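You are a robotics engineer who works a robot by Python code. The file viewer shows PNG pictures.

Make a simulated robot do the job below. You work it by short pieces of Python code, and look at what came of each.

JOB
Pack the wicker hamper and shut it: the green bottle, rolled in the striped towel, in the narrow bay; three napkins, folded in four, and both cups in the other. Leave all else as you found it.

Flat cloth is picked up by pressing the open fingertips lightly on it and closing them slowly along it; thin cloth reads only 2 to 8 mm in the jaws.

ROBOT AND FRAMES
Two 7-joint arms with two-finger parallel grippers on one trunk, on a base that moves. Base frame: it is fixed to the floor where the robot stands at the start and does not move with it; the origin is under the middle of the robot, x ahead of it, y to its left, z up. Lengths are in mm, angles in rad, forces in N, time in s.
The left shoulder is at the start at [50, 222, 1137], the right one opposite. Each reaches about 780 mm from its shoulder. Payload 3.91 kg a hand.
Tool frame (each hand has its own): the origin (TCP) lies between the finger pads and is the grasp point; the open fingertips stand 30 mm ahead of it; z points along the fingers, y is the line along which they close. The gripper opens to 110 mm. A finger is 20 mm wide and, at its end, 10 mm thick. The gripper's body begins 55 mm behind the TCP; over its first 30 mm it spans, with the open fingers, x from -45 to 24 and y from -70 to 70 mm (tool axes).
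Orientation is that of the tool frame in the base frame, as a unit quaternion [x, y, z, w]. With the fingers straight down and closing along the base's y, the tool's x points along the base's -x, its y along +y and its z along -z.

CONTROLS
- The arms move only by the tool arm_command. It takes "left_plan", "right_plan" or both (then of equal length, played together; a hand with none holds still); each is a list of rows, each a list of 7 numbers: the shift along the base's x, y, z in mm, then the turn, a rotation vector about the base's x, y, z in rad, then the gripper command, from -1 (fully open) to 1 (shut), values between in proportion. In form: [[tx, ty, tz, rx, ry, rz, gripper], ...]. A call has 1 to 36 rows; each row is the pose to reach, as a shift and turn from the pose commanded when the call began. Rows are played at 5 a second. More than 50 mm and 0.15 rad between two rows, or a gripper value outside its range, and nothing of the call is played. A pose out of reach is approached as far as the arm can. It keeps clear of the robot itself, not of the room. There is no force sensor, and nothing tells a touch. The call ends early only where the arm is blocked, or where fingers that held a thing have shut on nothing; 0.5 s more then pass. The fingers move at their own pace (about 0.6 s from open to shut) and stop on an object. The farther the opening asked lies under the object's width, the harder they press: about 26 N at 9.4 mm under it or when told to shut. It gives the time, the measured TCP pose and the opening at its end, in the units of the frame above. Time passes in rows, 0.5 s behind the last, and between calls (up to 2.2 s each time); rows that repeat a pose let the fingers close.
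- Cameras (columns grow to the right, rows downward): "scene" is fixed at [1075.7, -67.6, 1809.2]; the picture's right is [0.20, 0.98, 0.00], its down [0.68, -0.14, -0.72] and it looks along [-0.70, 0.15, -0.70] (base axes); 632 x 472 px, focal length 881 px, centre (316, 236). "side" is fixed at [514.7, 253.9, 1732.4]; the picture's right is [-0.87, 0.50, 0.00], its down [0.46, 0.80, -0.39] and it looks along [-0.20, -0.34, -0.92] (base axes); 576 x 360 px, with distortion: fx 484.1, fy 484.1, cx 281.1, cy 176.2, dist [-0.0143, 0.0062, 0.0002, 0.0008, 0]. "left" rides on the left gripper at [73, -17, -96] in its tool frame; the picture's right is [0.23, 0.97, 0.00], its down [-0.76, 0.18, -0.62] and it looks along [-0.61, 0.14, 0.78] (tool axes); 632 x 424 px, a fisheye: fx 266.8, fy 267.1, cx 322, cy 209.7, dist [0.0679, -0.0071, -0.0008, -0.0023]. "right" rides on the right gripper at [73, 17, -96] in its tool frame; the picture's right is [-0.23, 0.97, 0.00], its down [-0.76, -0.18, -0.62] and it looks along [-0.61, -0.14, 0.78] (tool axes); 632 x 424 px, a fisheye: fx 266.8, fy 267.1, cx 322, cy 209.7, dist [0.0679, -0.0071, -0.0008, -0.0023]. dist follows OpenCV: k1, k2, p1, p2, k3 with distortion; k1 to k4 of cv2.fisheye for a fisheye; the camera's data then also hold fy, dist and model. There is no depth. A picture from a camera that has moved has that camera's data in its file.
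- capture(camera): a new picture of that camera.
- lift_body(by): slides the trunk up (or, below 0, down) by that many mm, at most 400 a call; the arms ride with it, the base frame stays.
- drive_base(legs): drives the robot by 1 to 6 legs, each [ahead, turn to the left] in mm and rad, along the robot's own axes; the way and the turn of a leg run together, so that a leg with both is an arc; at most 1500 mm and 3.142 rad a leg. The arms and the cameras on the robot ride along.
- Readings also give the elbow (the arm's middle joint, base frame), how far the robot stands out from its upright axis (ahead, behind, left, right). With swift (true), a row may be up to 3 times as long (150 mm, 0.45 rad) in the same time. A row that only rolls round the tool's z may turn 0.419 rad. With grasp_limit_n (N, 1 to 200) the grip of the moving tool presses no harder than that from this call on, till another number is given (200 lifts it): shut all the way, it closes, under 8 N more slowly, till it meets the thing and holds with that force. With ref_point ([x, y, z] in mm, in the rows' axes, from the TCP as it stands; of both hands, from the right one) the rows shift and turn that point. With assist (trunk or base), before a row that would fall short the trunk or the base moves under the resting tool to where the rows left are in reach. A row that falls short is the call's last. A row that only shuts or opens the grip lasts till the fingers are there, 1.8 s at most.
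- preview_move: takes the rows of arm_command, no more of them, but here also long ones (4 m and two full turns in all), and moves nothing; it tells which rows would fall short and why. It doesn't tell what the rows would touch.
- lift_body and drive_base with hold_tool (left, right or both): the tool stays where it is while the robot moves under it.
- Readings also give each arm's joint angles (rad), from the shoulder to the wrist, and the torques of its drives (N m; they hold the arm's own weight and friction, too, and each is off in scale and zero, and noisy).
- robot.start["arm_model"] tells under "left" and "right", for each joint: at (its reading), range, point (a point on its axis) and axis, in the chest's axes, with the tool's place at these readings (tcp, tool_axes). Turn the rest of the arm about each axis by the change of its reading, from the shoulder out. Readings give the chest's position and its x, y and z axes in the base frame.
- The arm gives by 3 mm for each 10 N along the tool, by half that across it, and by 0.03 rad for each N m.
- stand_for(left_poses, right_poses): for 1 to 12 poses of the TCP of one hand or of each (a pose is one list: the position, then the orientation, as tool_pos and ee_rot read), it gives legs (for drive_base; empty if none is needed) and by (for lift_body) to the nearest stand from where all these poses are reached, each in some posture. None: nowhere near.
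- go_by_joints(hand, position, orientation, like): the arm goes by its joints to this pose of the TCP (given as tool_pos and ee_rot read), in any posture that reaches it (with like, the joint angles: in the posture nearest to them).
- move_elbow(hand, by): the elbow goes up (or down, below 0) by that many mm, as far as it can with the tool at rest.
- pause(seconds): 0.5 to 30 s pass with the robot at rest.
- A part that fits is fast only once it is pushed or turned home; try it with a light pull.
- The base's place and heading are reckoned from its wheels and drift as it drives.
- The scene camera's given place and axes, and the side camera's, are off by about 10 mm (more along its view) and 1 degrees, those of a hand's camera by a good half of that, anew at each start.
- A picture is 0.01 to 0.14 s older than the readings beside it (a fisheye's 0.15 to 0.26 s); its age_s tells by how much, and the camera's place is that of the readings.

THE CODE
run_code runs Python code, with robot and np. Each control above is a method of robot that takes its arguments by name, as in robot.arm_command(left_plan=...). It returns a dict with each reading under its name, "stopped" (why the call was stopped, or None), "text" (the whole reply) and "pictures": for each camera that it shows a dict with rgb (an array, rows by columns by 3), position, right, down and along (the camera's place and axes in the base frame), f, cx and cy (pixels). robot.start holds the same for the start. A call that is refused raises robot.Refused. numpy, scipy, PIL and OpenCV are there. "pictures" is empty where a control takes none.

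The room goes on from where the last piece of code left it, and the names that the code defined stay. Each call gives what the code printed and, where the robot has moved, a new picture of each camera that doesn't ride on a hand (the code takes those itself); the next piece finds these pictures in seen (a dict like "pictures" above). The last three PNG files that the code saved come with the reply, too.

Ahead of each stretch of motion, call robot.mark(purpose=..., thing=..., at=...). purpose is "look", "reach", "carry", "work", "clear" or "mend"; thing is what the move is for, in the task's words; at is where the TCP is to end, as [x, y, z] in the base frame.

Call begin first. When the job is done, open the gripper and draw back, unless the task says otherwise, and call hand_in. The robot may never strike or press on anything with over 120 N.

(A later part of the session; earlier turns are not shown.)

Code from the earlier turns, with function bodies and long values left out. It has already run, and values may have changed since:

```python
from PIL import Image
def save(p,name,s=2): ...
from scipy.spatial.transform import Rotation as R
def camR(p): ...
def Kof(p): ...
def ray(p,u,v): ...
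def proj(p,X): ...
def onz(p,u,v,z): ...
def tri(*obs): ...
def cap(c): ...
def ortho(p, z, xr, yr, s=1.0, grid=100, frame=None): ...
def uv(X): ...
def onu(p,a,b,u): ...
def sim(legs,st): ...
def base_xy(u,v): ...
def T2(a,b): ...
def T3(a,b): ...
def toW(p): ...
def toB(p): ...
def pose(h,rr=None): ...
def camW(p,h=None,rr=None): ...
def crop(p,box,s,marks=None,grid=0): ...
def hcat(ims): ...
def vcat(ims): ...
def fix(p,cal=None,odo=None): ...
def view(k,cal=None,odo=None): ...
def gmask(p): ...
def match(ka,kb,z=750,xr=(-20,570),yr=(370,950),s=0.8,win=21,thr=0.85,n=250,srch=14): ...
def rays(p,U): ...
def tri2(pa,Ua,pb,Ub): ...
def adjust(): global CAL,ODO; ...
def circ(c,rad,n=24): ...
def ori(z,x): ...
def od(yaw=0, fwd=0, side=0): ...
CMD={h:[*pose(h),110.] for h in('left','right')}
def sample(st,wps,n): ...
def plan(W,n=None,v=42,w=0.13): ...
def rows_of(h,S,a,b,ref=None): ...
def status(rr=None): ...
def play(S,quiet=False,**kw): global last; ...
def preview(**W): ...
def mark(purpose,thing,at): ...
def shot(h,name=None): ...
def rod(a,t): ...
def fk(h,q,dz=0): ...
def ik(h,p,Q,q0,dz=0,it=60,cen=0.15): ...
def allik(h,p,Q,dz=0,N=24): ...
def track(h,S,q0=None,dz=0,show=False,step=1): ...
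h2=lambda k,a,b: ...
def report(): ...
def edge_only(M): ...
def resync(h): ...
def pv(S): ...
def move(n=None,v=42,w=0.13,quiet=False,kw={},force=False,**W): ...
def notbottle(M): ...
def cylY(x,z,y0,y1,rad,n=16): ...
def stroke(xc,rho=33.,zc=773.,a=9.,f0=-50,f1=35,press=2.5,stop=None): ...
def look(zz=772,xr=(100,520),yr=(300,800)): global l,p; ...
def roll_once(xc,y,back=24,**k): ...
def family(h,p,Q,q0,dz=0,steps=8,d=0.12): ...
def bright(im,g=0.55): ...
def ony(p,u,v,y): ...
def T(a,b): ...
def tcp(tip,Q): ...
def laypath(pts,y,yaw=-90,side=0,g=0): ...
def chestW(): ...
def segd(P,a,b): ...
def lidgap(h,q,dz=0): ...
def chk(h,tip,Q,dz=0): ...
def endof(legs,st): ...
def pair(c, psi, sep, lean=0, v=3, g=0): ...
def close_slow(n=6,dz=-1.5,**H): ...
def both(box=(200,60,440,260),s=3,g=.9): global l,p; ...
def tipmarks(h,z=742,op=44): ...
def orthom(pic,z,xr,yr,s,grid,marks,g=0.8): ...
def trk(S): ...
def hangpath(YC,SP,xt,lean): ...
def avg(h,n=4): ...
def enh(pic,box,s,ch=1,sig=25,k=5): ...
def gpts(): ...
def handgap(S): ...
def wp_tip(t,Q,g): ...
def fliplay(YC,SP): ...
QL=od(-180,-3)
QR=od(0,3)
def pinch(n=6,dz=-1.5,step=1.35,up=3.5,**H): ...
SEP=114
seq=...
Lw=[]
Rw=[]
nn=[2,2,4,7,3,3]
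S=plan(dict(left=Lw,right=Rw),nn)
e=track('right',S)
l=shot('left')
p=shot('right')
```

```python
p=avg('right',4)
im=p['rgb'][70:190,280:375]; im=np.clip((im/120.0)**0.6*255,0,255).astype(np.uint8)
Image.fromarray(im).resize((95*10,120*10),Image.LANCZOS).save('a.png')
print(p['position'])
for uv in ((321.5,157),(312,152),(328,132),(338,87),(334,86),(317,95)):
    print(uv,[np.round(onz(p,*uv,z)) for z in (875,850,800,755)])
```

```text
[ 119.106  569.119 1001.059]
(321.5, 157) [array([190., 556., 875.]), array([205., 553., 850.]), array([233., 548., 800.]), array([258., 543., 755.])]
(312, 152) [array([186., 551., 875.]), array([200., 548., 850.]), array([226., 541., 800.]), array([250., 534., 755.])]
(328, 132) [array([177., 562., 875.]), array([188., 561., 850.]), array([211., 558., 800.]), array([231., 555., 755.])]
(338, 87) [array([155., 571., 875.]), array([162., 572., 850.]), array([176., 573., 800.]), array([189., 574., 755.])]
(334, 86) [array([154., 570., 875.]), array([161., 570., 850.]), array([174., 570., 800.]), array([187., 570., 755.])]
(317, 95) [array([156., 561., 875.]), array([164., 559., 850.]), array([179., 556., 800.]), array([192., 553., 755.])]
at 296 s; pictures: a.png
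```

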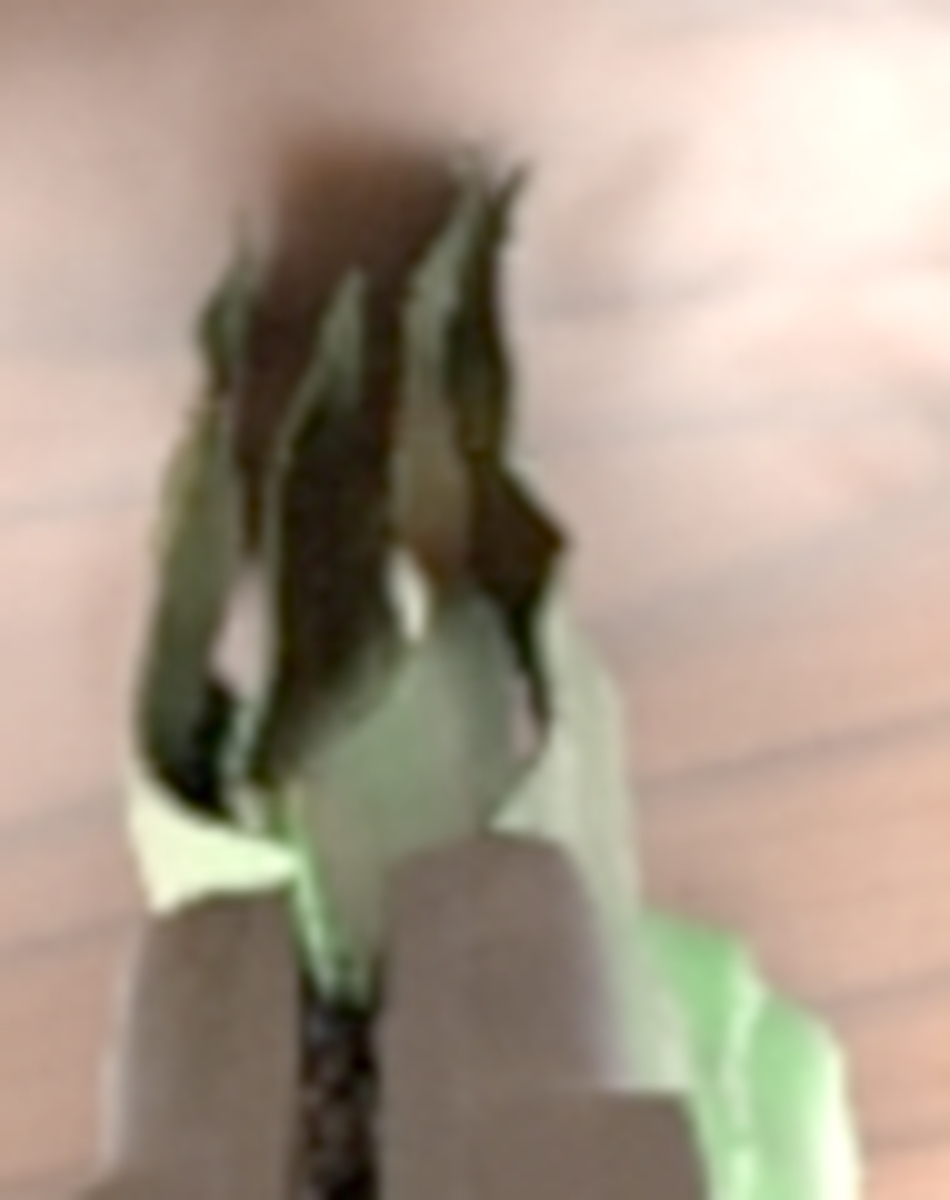

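```python
move(left=Lw[2:],right=Rw[2:],n=nn[2:])
l=shot('left'); p=shot('right')
bright(hcat([crop(l,(120,0,520,290),2),crop(p,(110,0,510,290),2)]),0.7).save('a.png')
hcat([bright(ortho(l,753,(80,530),(120,360),2,50),0.8),bright(ortho(p,753,(80,530),(120,360),2,50),0.8)]).save('b.png')
```

```text
left at [324.7 287.7 993.8] err [ 0.9  0.2 -0.5] rot err 0.006 open 4.6 q [ 1.72 -0.3  -1.66  0.78  1.6  -1.44 -0.38] elbow [ 161.  559. 1174.]
right at [324.3 170.6 994.7] err [0.5 0.2 0.4] rot err 0.005 open 3.0 q [ 1.53  0.84 -1.36  1.54  1.47 -1.55 -1.01] elbow [  36.   24. 1130.]
t 299.8 chest [-175.5  482.6 1134.2] {"left joints allow a turn about the tool's z of": [2.618, -3.316], "right joints allow a turn about the tool's z of": [4.014, -1.92]}
at 300 s; pictures: scene, side, a.png, b.png
```

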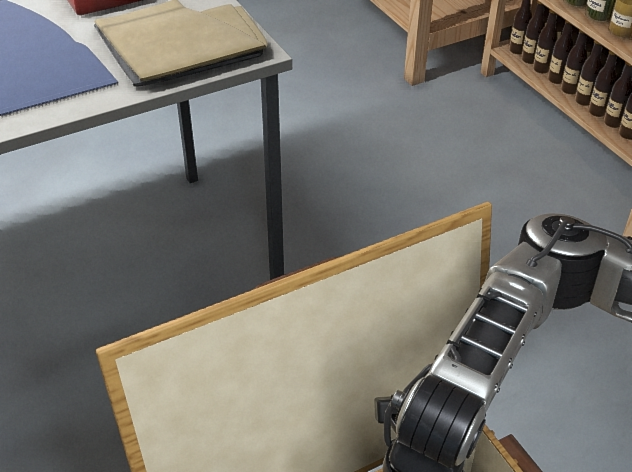

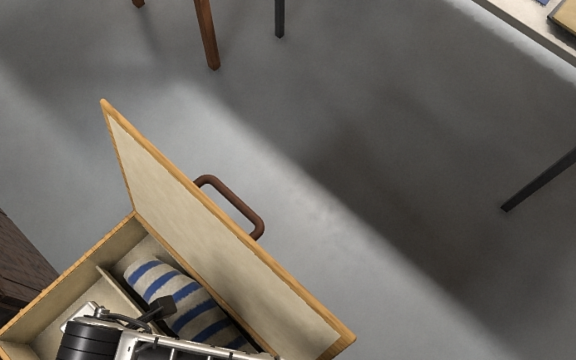

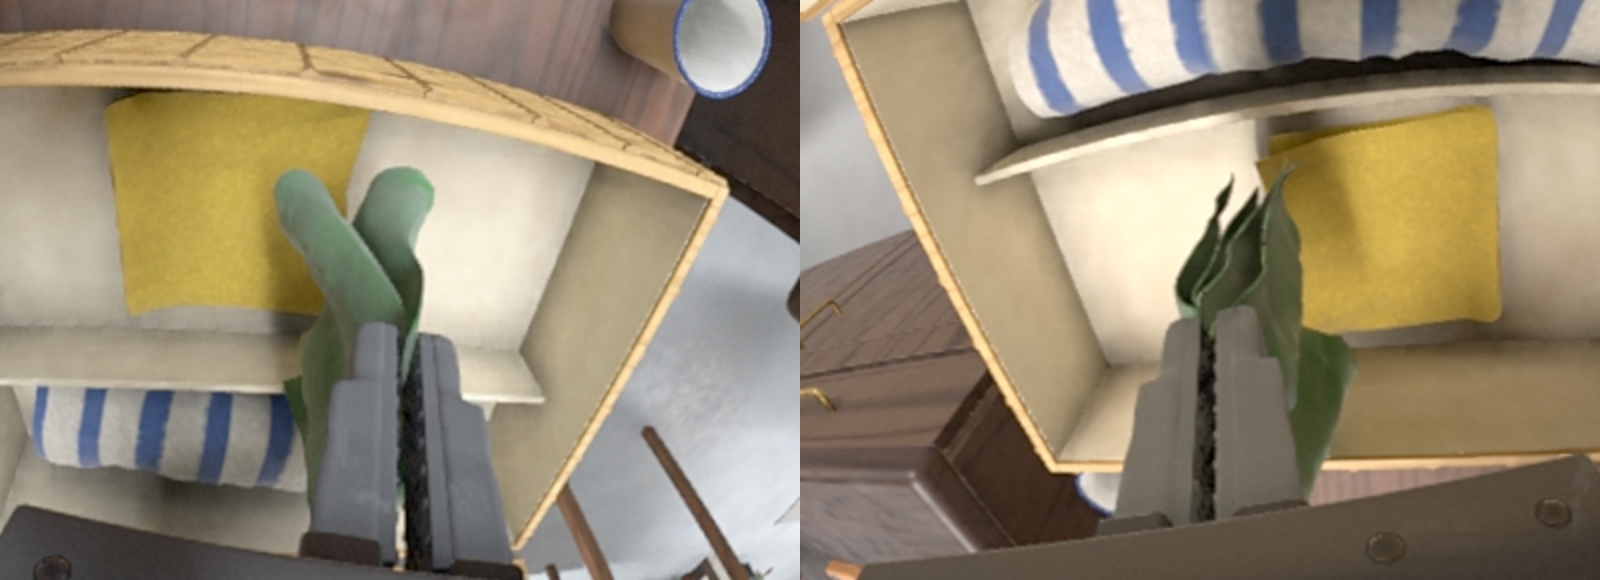

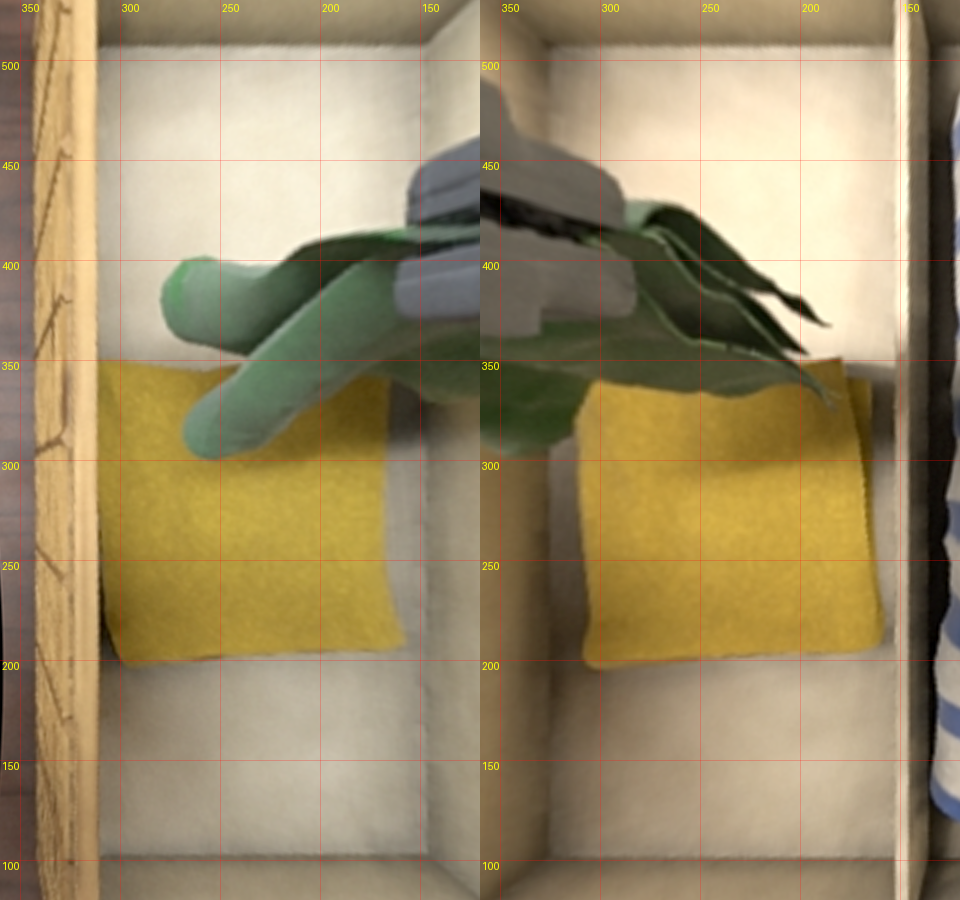

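```python
seq=[([375,234,888],24),([369,234,867],24),([335,234,857],24),([275,234,822],23),([217,234,777],22)]
Lw=[];Rw=[]
for c,ln in seq:
    a,b=pair(c,90,SEP,ln); Lw.append(a); Rw.append(b)
nn=[3,2,2,3,4]
S=plan(dict(left=Lw,right=Rw),nn); trk(S)
e=track('right',S); print('lid',min(lidgap('right',q) for q in e[2]))
mark('carry','green napkin',Rw[-1][0])
move(left=Lw,right=Rw,n=nn)
l=shot('left'); p=shot('right')
bright(hcat([crop(l,(220,40,600,290),2),crop(p,(40,40,420,290),2)]),0.6).save('a.png')
hcat([bright(ortho(l,758,(160,400),(120,360),3,50),0.7),bright(ortho(p,758,(160,400),(120,360),3,50),0.7)]).save('b.png')
```

```text
left err 0.0 margin 0.1 rows 14
right err 0.0 margin 0.46 rows 14
lid 38.06091766795291
left at [206.9 293.3 804.4] err [ 1.1  0.7 -0.4] rot err 0.006 open 4.2 q [ 1.46 -0.28 -2.    1.33  1.15 -1.2   0.33] elbow [ 164.  567. 1096.]
right at [206.8 175.9 806. ] err [1.  0.4 1.2] rot err 0.004 open 3.0 q [ 1.05  1.17 -1.52  2.05  0.9  -1.   -0.65] elbow [ -65.  -21. 1069.]
t 303.7 chest [-175.5  482.7 1134.6] {"left joints allow a turn about the tool's z of": [3.316, -3.491], "right joints allow a turn about the tool's z of": [3.84, -2.443]}
at 304 s; pictures: scene, side, a.png, b.png
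```

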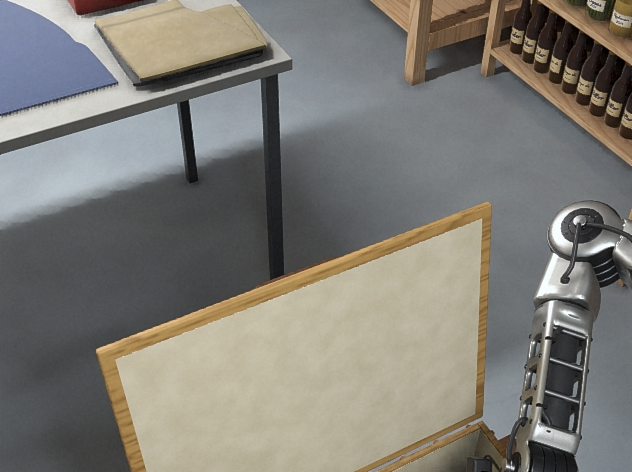

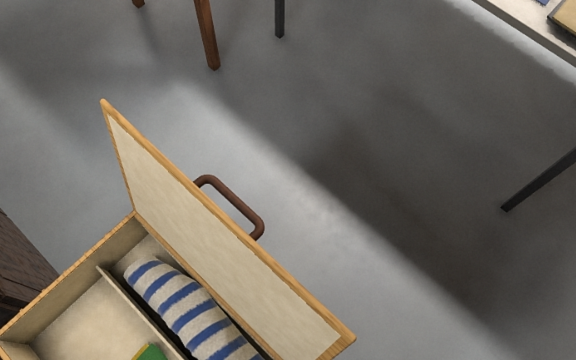

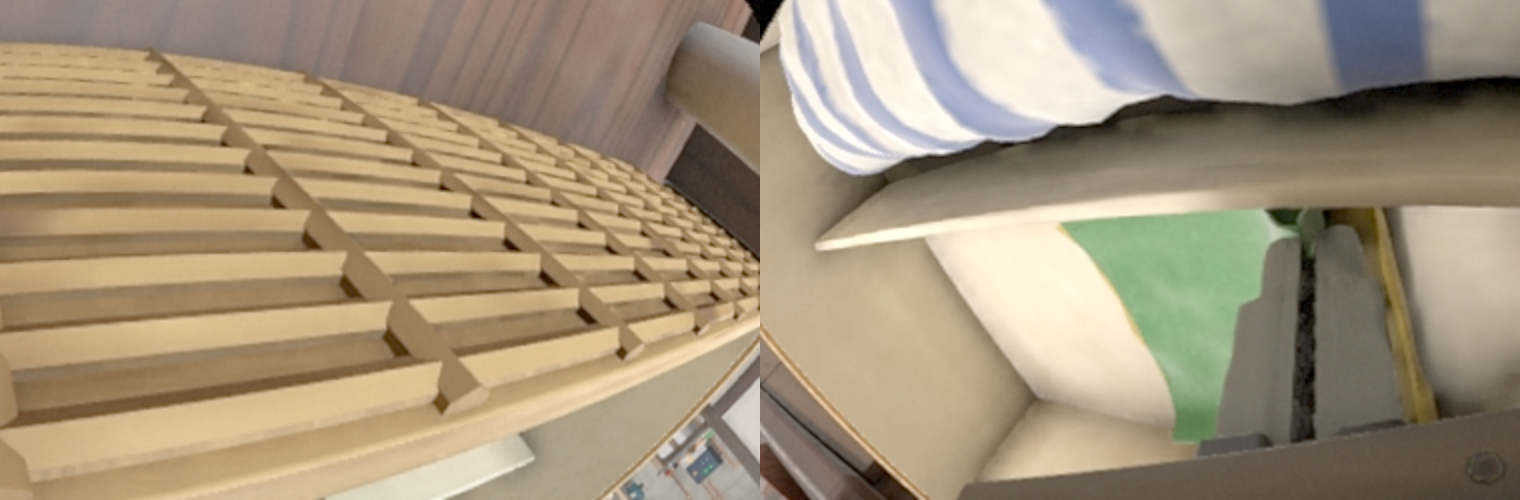

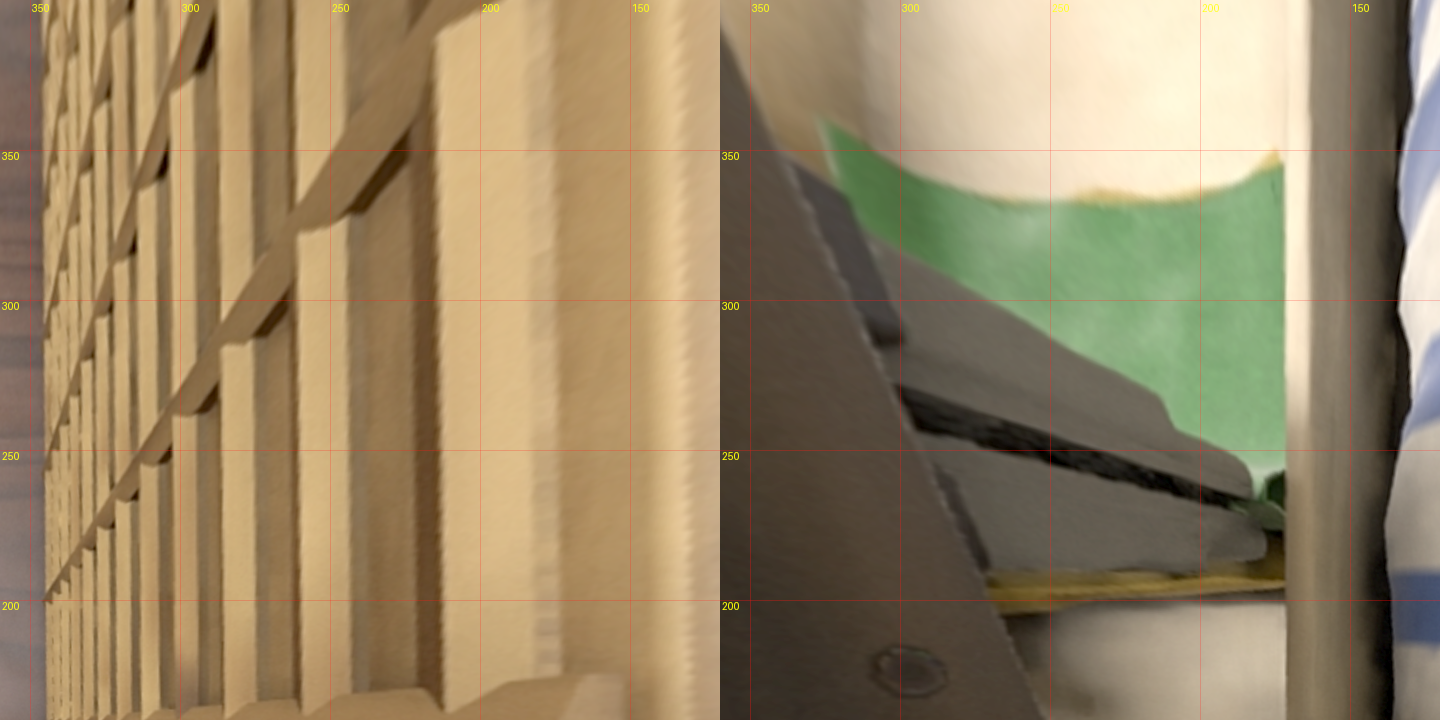

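```python
a1,b1=pair([215,234,778],90,SEP,22,g=20); a2,b2=pair([205,234,818],90,SEP,18,g=22); a3,b3=pair([232,246,905],90,SEP+30,5,g=22)
Lw=[a1,a2,a3,([235,520,945],od(-90,-4),10),wp_tip([120,730,850],od(-90,-16),0),wp_tip([52,775,797],od(-90,-18),0),wp_tip([50,776,792],od(-90,-18),0)]
Rw=[b1,b2,b3,([225,235,945],od(92,3),36),([215,275,945],od(98,0),44),([212,285,945],od(100,0),44),([212,286,945],od(100,0),44)]
nn=[2,2,3,5,6,3,1]
S=plan(dict(left=Lw,right=Rw),nn); trk(S); print(handgap(S).min()); print(pv(S)[:400])
e=track('right',S); print('lid',min(lidgap('right',q) for q in e[2]))
e=track('left',S,show=True)
```

```text
left err 0.0 margin 0.12 rows 22
right err 0.0 margin 0.39 rows 22
33.0
every row is in reach
lid 41.455054044003504
0 [205. 293. 805.] [ 1.44 -0.28 -1.98  1.34  1.12 -1.23  0.33] 0.0 [ 164.  568. 1091.]
1 [204. 293. 806.] [ 1.43 -0.27 -1.96  1.34  1.1  -1.25  0.32] 0.0 [ 164.  569. 1087.]
2 [199. 293. 820.] [ 1.44 -0.25 -1.91  1.37  1.12 -1.29  0.31] 0.0 [ 167.  574. 1091.]
3 [196. 293. 846.] [ 1.47 -0.23 -1.84  1.4   1.19 -1.33  0.27] 0.0 [ 171.  579. 1101.]
4 [204. 296. 879.] [ 1.51 -0.19 -1.75  1.4   1.29 -1.38  0.18] 0.0 [ 177.  590. 1115.]
5 [220. 306. 915.] [ 1.56 -0.14 -1.66  1.36  1.42 -1.43  0.06] 0.0 [ 183.  605. 1129.]
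6 [229. 320. 935.] [ 1.58 -0.09 -1.62  1.34  1.5  -1.47 -0.02] 0.0 [ 186.  617. 1136.]
7 [231. 343. 939.] [ 1.58 -0.02 -1.61  1.4   1.54 -1.49 -0.04] 0.0 [ 192.  638. 1137.]
8 [233. 382. 941.] [ 1.59  0.1  -1.6   1.51  1.58 -1.51 -0.05] 0.0 [ 197.  674. 1139.]
9 [234. 429. 943.] [ 1.59  0.25 -1.6   1.64  1.61 -1.53 -0.07] 0.0 [ 197.  718. 1141.]
10 [235. 477. 945.] [ 1.6   0.4  -1.61  1.75  1.63 -1.54 -0.11] 0.0 [ 190.  763. 1142.]
11 [235. 520. 945.] [ 1.61  0.53 -1.61  1.82  1.66 -1.55 -0.17] 0.0 [ 179.  800. 1143.]
12 [230. 559. 942.] [ 1.6   0.65 -1.62  1.88  1.69 -1.56 -0.23] 0.0 [ 165.  834. 1142.]
13 [216. 599. 934.] [ 1.59  0.79 -1.64  1.96  1.7  -1.56 -0.29] 0.0 [ 144.  868. 1138.]
14 [197. 638. 922.] [ 1.57  0.93 -1.66  2.05  1.7  -1.56 -0.35] 0.0 [ 118.  901. 1133.]
15 [174. 674. 908.] [ 1.55  1.07 -1.69  2.12  1.69 -1.55 -0.41] 0.0 [  87.  930. 1128.]
16 [150. 706. 893.] [ 1.51  1.2  -1.72  2.19  1.66 -1.53 -0.48] 0.0 [  55.  952. 1124.]
17 [128. 730. 879.] [ 1.47  1.3  -1.75  2.24  1.62 -1.51 -0.54] 0.0 [  27.  967. 1122.]
18 [103. 750. 860.] [ 1.42  1.4  -1.78  2.29  1.56 -1.47 -0.58] 0.0 [  -1.  978. 1120.]
19 [ 76. 767. 839.] [ 1.35  1.49 -1.83  2.32  1.48 -1.41 -0.62] 0.0 [ -26.  986. 1120.]
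20 [ 61. 775. 826.] [ 1.3   1.52 -1.85  2.34  1.43 -1.37 -0.64] 0.0 [ -37.  989. 1120.]
21 [ 59. 776. 821.] [ 1.28  1.52 -1.85  2.33  1.41 -1.35 -0.64] 0.0 [ -37.  989. 1120.]
at 304 s; pictures: scene, side
```

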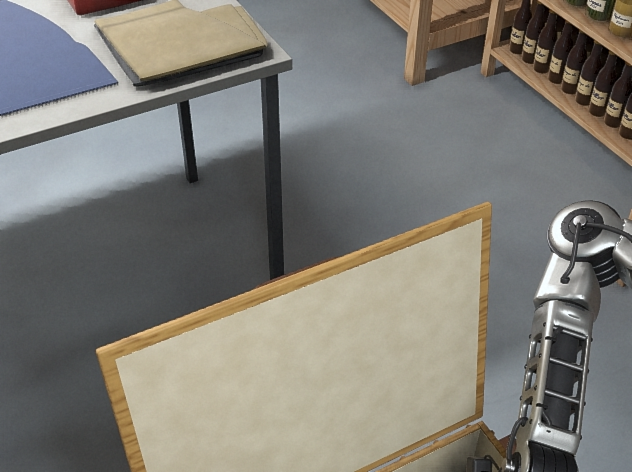

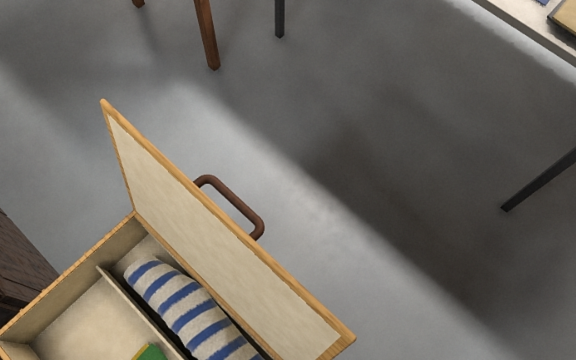

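```python
mark('clear','green napkin',b3[0])
move(left=Lw[:3],right=Rw[:3],n=nn[:3],quiet=True)
mark('reach','red napkin',Lw[-1][0])
move(left=Lw[3:],right=Rw[3:],n=nn[3:])
l=avg('left',2); p=avg('right',2)
hcat([bright(ortho(p,760,(140,400),(120,360),3,50),0.7),bright(ortho(l,742,(-10,250),(720,900),3,25),0.8)]).save('a.png')
bright(hcat([crop(p,(100,0,560,290),2),crop(l,(160,0,620,290),2)]),0.7).save('b.png')
```

```text
left at [ 60.  776.3 820.5] err [ 0.7  0.3 -0. ] rot err 0.003 open 0.0 q [ 1.36  1.52 -1.93  2.33  1.41 -1.35 -0.64] elbow [ -36.  989. 1120.]
right at [212.3 286.3 945.9] err [0.3 0.3 0.9] rot err 0.003 open 42.9 q [ 1.44  0.74 -1.41  1.94  1.51 -1.67 -0.67] elbow [  57.   44. 1108.]
t 309.3 chest [-175.6  482.5 1134. ] {"left joints allow a turn about the tool's z of": [2.269, -3.491], "right joints allow a turn about the tool's z of": [3.665, -2.269]}
at 309 s; pictures: scene, side, a.png, b.png
```

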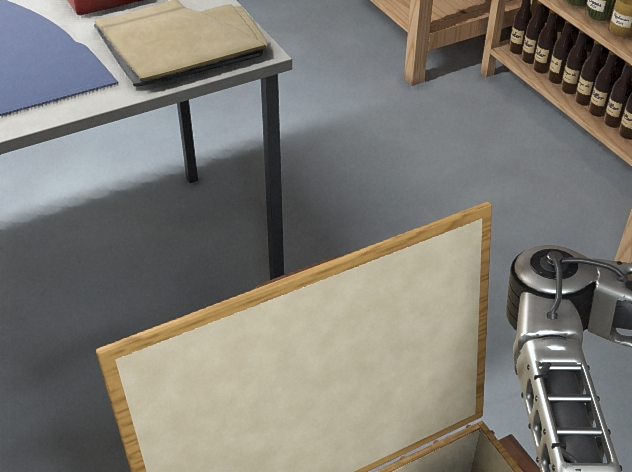

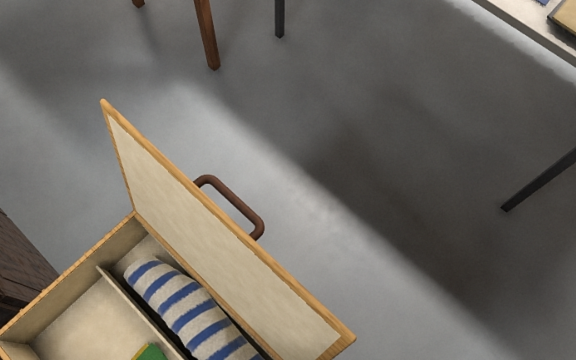

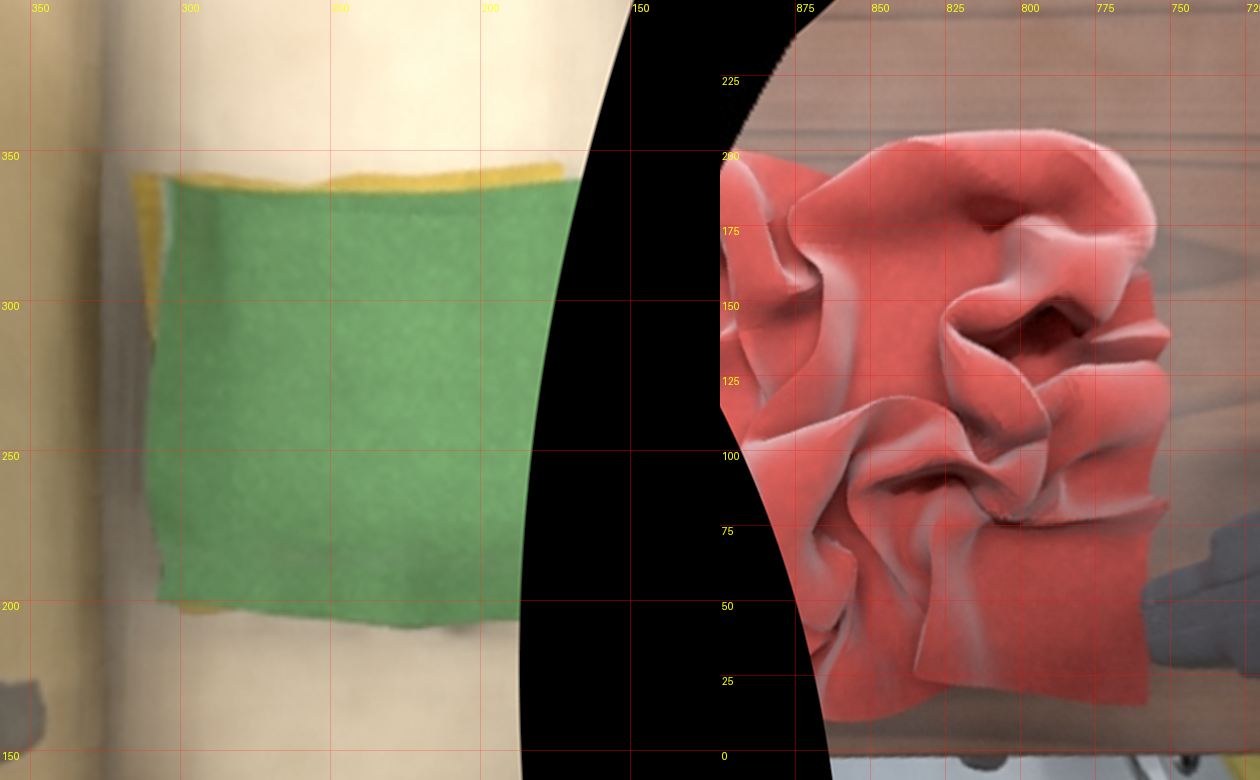

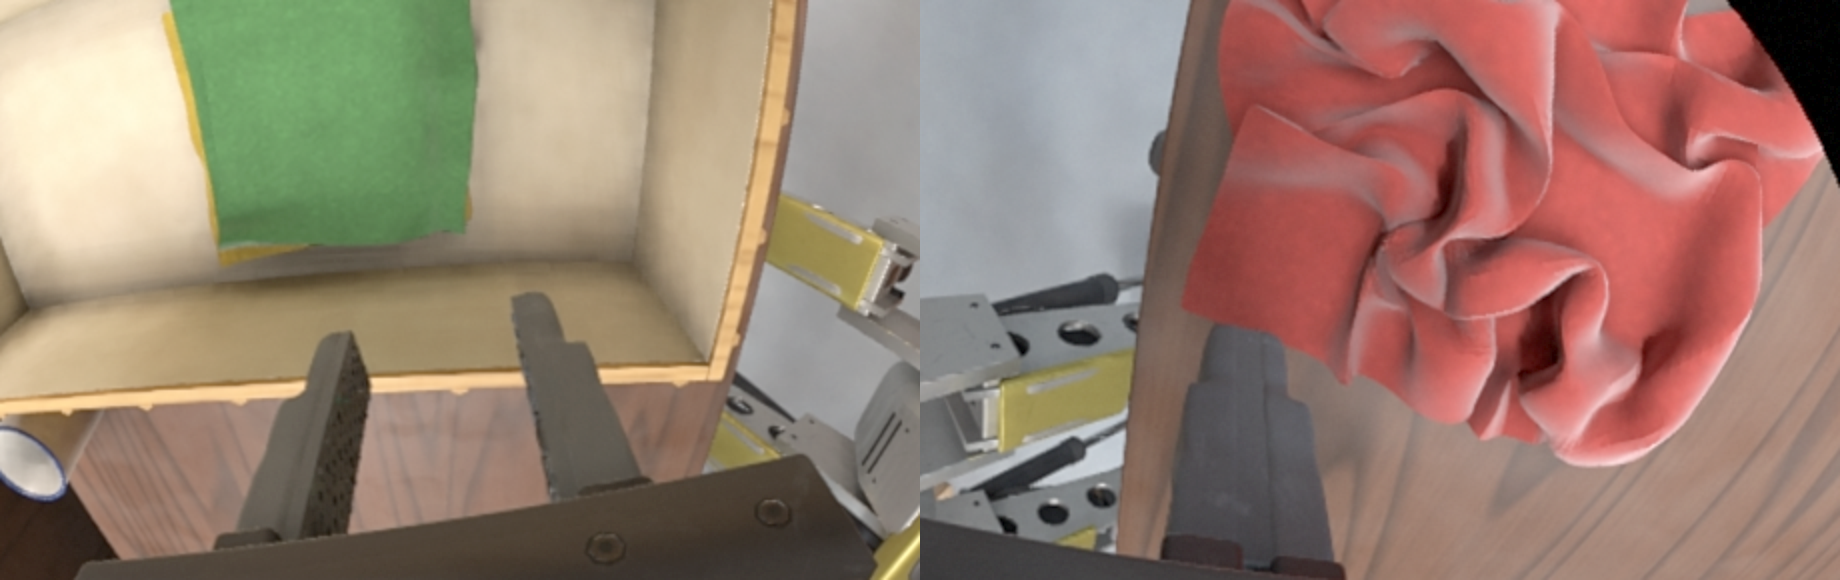

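```python
Lw=[wp_tip([36,776,755],od(-90,-18),0),wp_tip([33,776,740.8],od(-90,-18),0)]
D=[wp_tip([36,700,740.8],od(-90,-18),0),wp_tip([70,612,740.2],od(-88,-13),0),wp_tip([138,537,739.4],od(-82,-5),0),wp_tip([212,484,738.9],od(-76,0),0)]
S=plan(dict(left=Lw+D),[2,2,4,4,4,4]); trk(S); print(pv(S)[:300])
move(left=Lw,n=[2,2])
mark('work','red napkin',D[-1][0])
move(left=D,n=[4,4,4,5])
l=avg('left',2)
bright(crop(l,(0,0,632,424),2),0.8).save('a.png')
bright(ortho(l,742,(0,400),(420,820),2.5,50),0.8).save('b.png')
```

```text
left err 0.0 margin 0.2 rows 20
every row is in reach
left at [ 43.7 775.7 772.3] err [ 1.4 -0.3  3. ] rot err 0.004 open 0.0 q [ 1.23  1.46 -2.01  2.27  1.28 -1.2  -0.6 ] elbow [ -22.  984. 1109.]
right at [212.3 285.8 946.2] err [ 0.3 -0.2  1.2] rot err 0.003 open 42.9 q [ 1.44  0.74 -1.41  1.94  1.51 -1.67 -0.67] elbow [  57.   44. 1108.]
t 310.4 chest [-175.8  482.2 1134.2] {"left joints allow a turn about the tool's z of": [2.269, -3.491]}
left at [212.  483.8 770.9] err [-0.  -0.2  2. ] rot err 0.003 open 0.0 q [ 1.27  0.38 -1.79  1.7   1.24 -1.3   0.19] elbow [ 179.  757. 1046.]
right at [212.1 286.2 946.2] err [0.1 0.2 1.2] rot err 0.003 open 42.9 q [ 1.45  0.74 -1.41  1.94  1.51 -1.67 -0.67] elbow [  57.   44. 1108.]
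t 314.2 chest [-175.9  482.7 1133.3] {"left joints allow a turn about the tool's z of": [3.142, -3.665]}
at 314 s; pictures: scene, side, a.png, b.png
```

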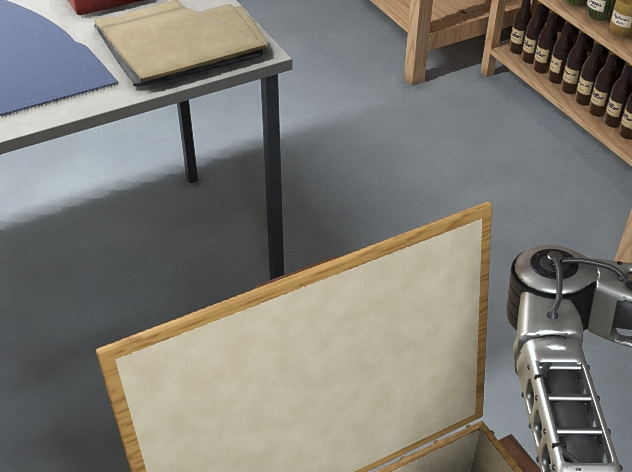

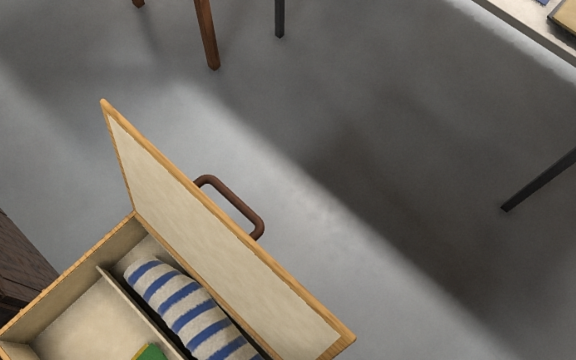

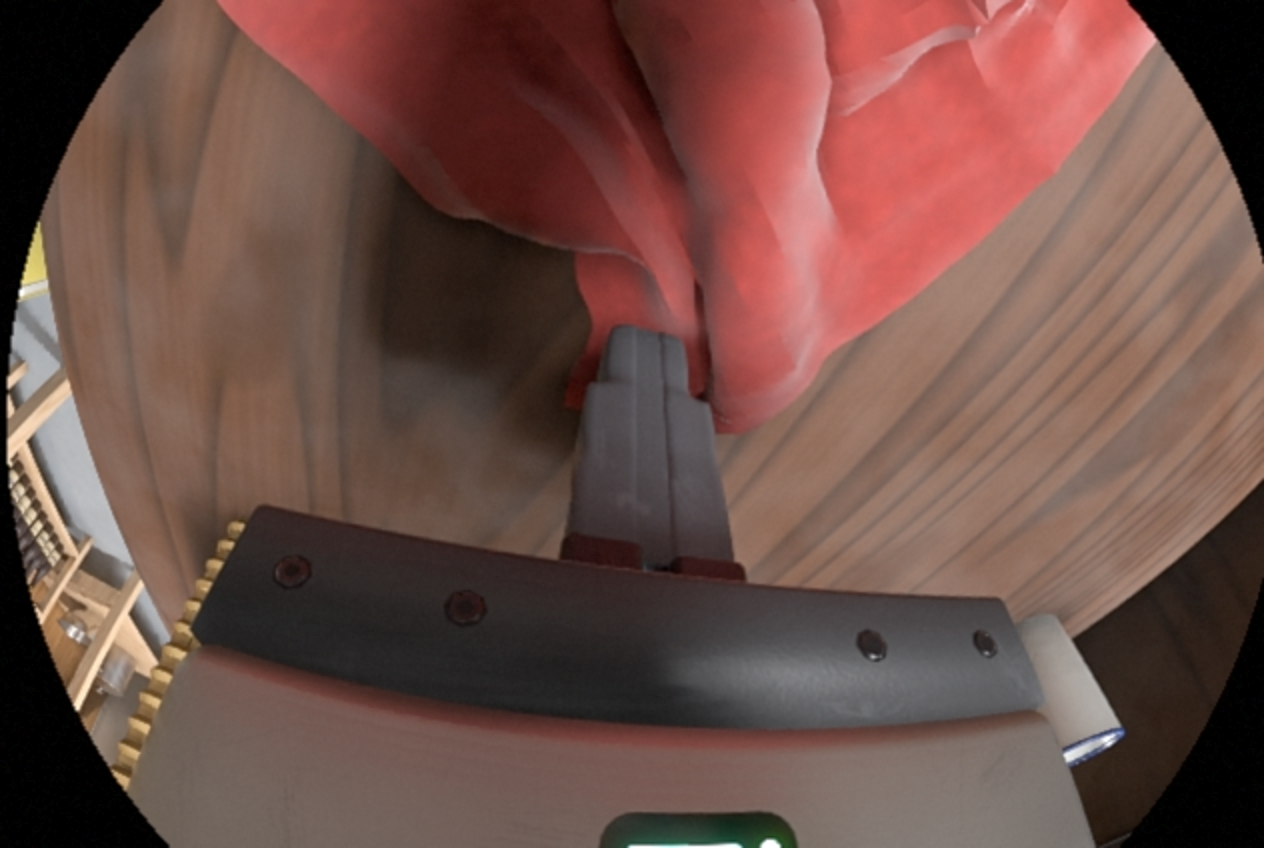

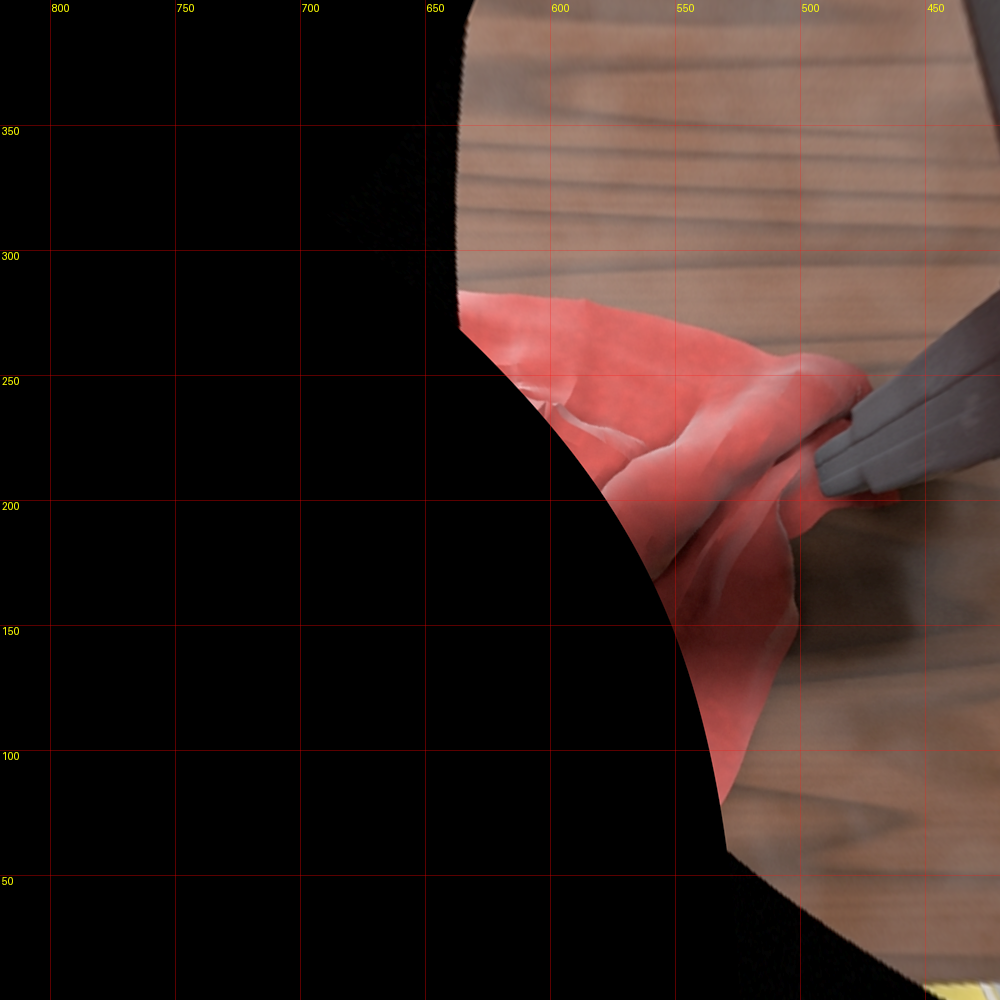

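```python
p=avg('right',2)
bright(crop(p,(200,100,632,400),4),0.7).save('a.png')
bright(crop(l,(0,0,320,280),4),0.7).save('b.png')
```

```text
at 314 s; pictures: a.png, b.png
```

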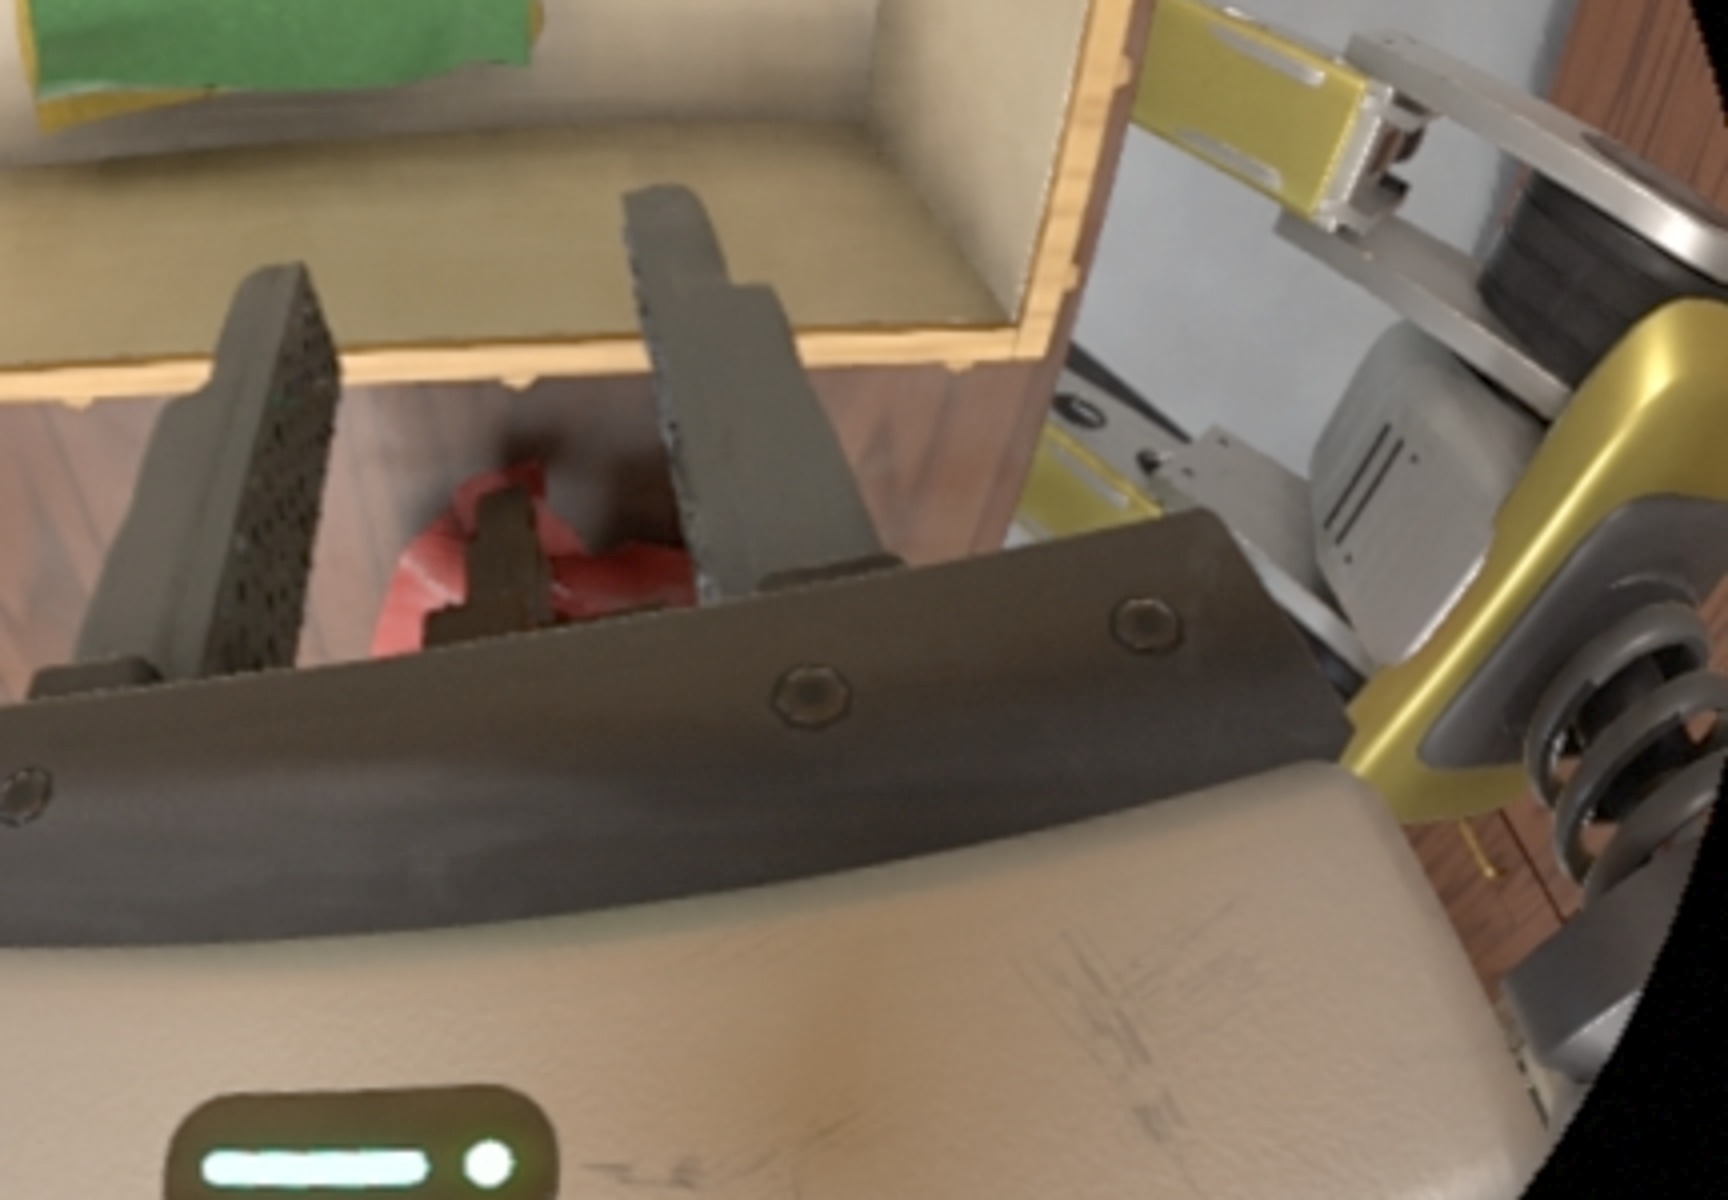

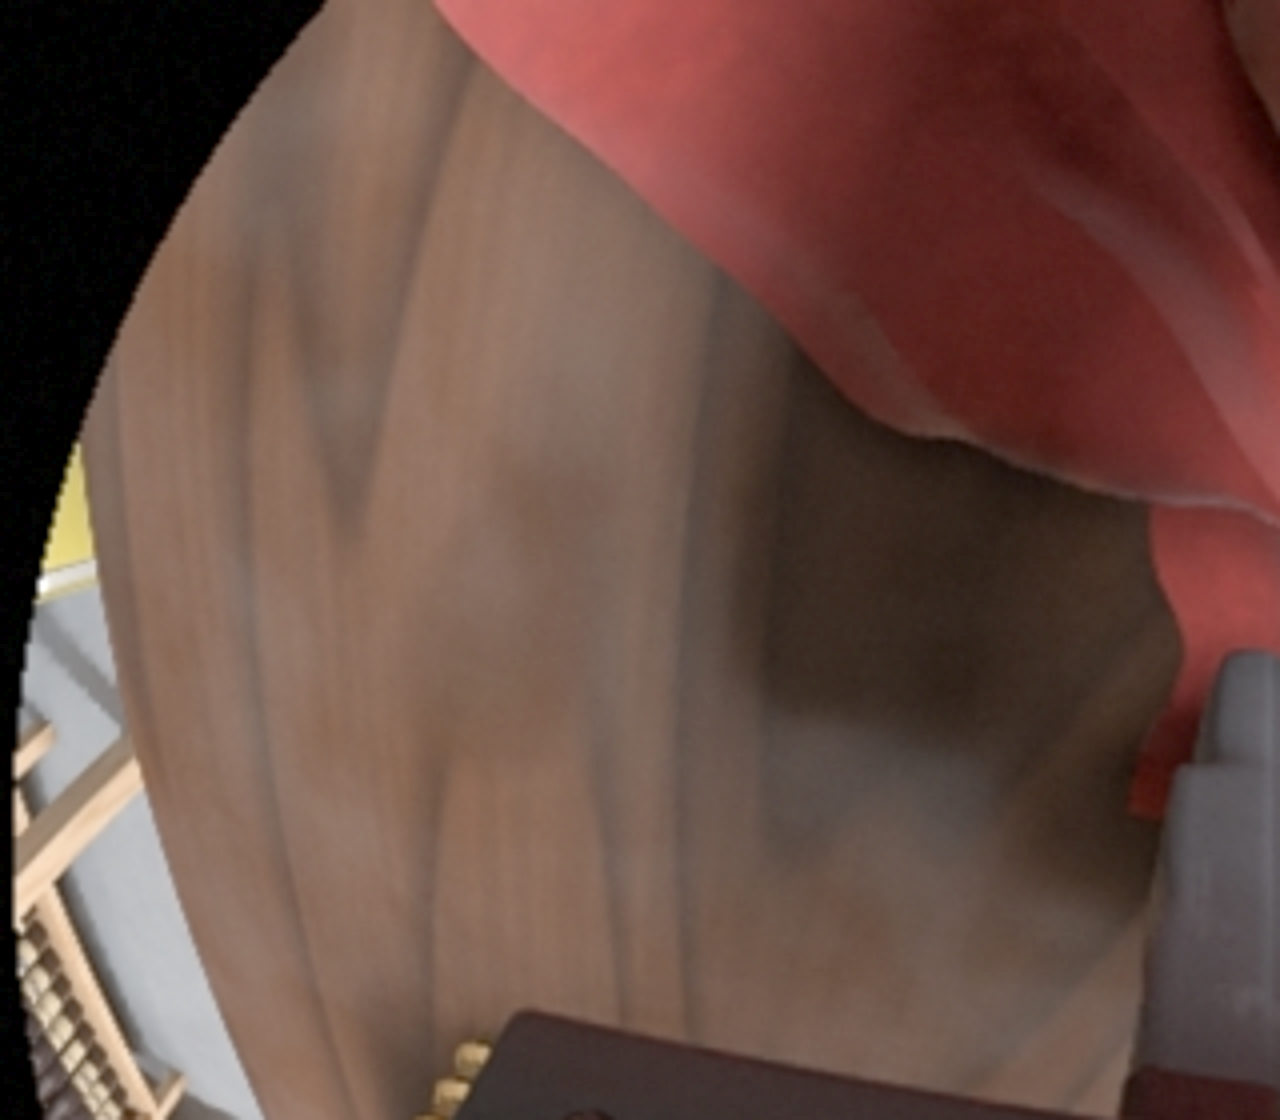

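```python
D=[wp_tip([250,470,738.9],od(-38,0),0),wp_tip([295,468,738.9],od(-8,0),0)]
S=plan(dict(left=D),[4,4]); trk(S); print(pv(S)[:300])
# gap to the waiting right hand
S2=dict(left=S['left'],right=(np.array([CMD['right'][0]]*8),R.concatenate([CMD['right'][1]]*8),None)); print(handgap(S2))
mark('work','red napkin',D[-1][0])
move(left=D,n=[4,4])
l=avg('left',2)
bright(crop(l,(0,0,632,424),2),0.8).save('a.png')
bright(ortho(l,742,(100,400),(400,800),2.5,50),0.8).save('b.png')
```

```text
left err 0.0 margin 0.65 rows 11
every row is in reach
Traceback (most recent call last):
  File "code123", line 4, in <module>
    S2=dict(left=S['left'],right=(np.array([CMD['right'][0]]*8),R.concatenate([CMD['right'][1]]*8),None)); print(handgap(S2))
                                                                                                                 ~~~~~~~^^^^
  File "code97", line 17, in handgap
    a=S['left'][0][i]+S['left'][1][i].apply(GP); b=S['right'][0][i]+S['right'][1][i].apply(GP)
                                                   ~~~~~~~~~~~~~^^^
IndexError: index 8 is out of bounds for axis 0 with size 8
at 314 s; pictures: scene, side
```

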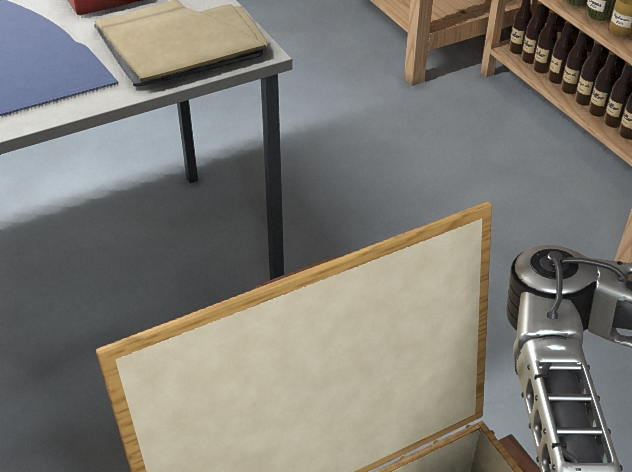

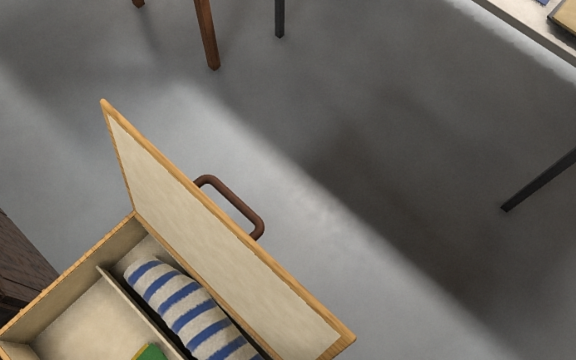

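```python
N=len(S['left'][0])
S2=dict(left=S['left'],right=(np.array([CMD['right'][0]]*N),R.concatenate([CMD['right'][1]]*N),None)); g=handgap(S2); print(g)
assert g.min()>40
mark('work','red napkin',D[-1][0])
move(left=D,n=[4,4])
l=avg('left',2)
bright(crop(l,(0,0,632,424),2),0.8).save('a.png')
bright(ortho(l,742,(100,400),(400,800),2.5,50),0.8).save('b.png')
```

```text
[119. 113. 106. 100.  96.  93.  91.  93.  99. 101. 102.]
left at [296.2 467.6 770.9] err [ 1.2 -0.4  2. ] rot err 0.003 open 0.0 q [ 1.22  0.26 -1.63  1.3   1.28 -1.34  1.06] elbow [ 178.  722. 1032.]
right at [212.  286.1 946.2] err [0.  0.1 1.2] rot err 0.003 open 42.9 q [ 1.44  0.74 -1.41  1.94  1.51 -1.67 -0.67] elbow [  57.   44. 1108.]
t 316.8 chest [-176.   482.6 1134. ] {"left joints allow a turn about the tool's z of": [4.014, -2.793]}
at 317 s; pictures: scene, side, a.png, b.png
```

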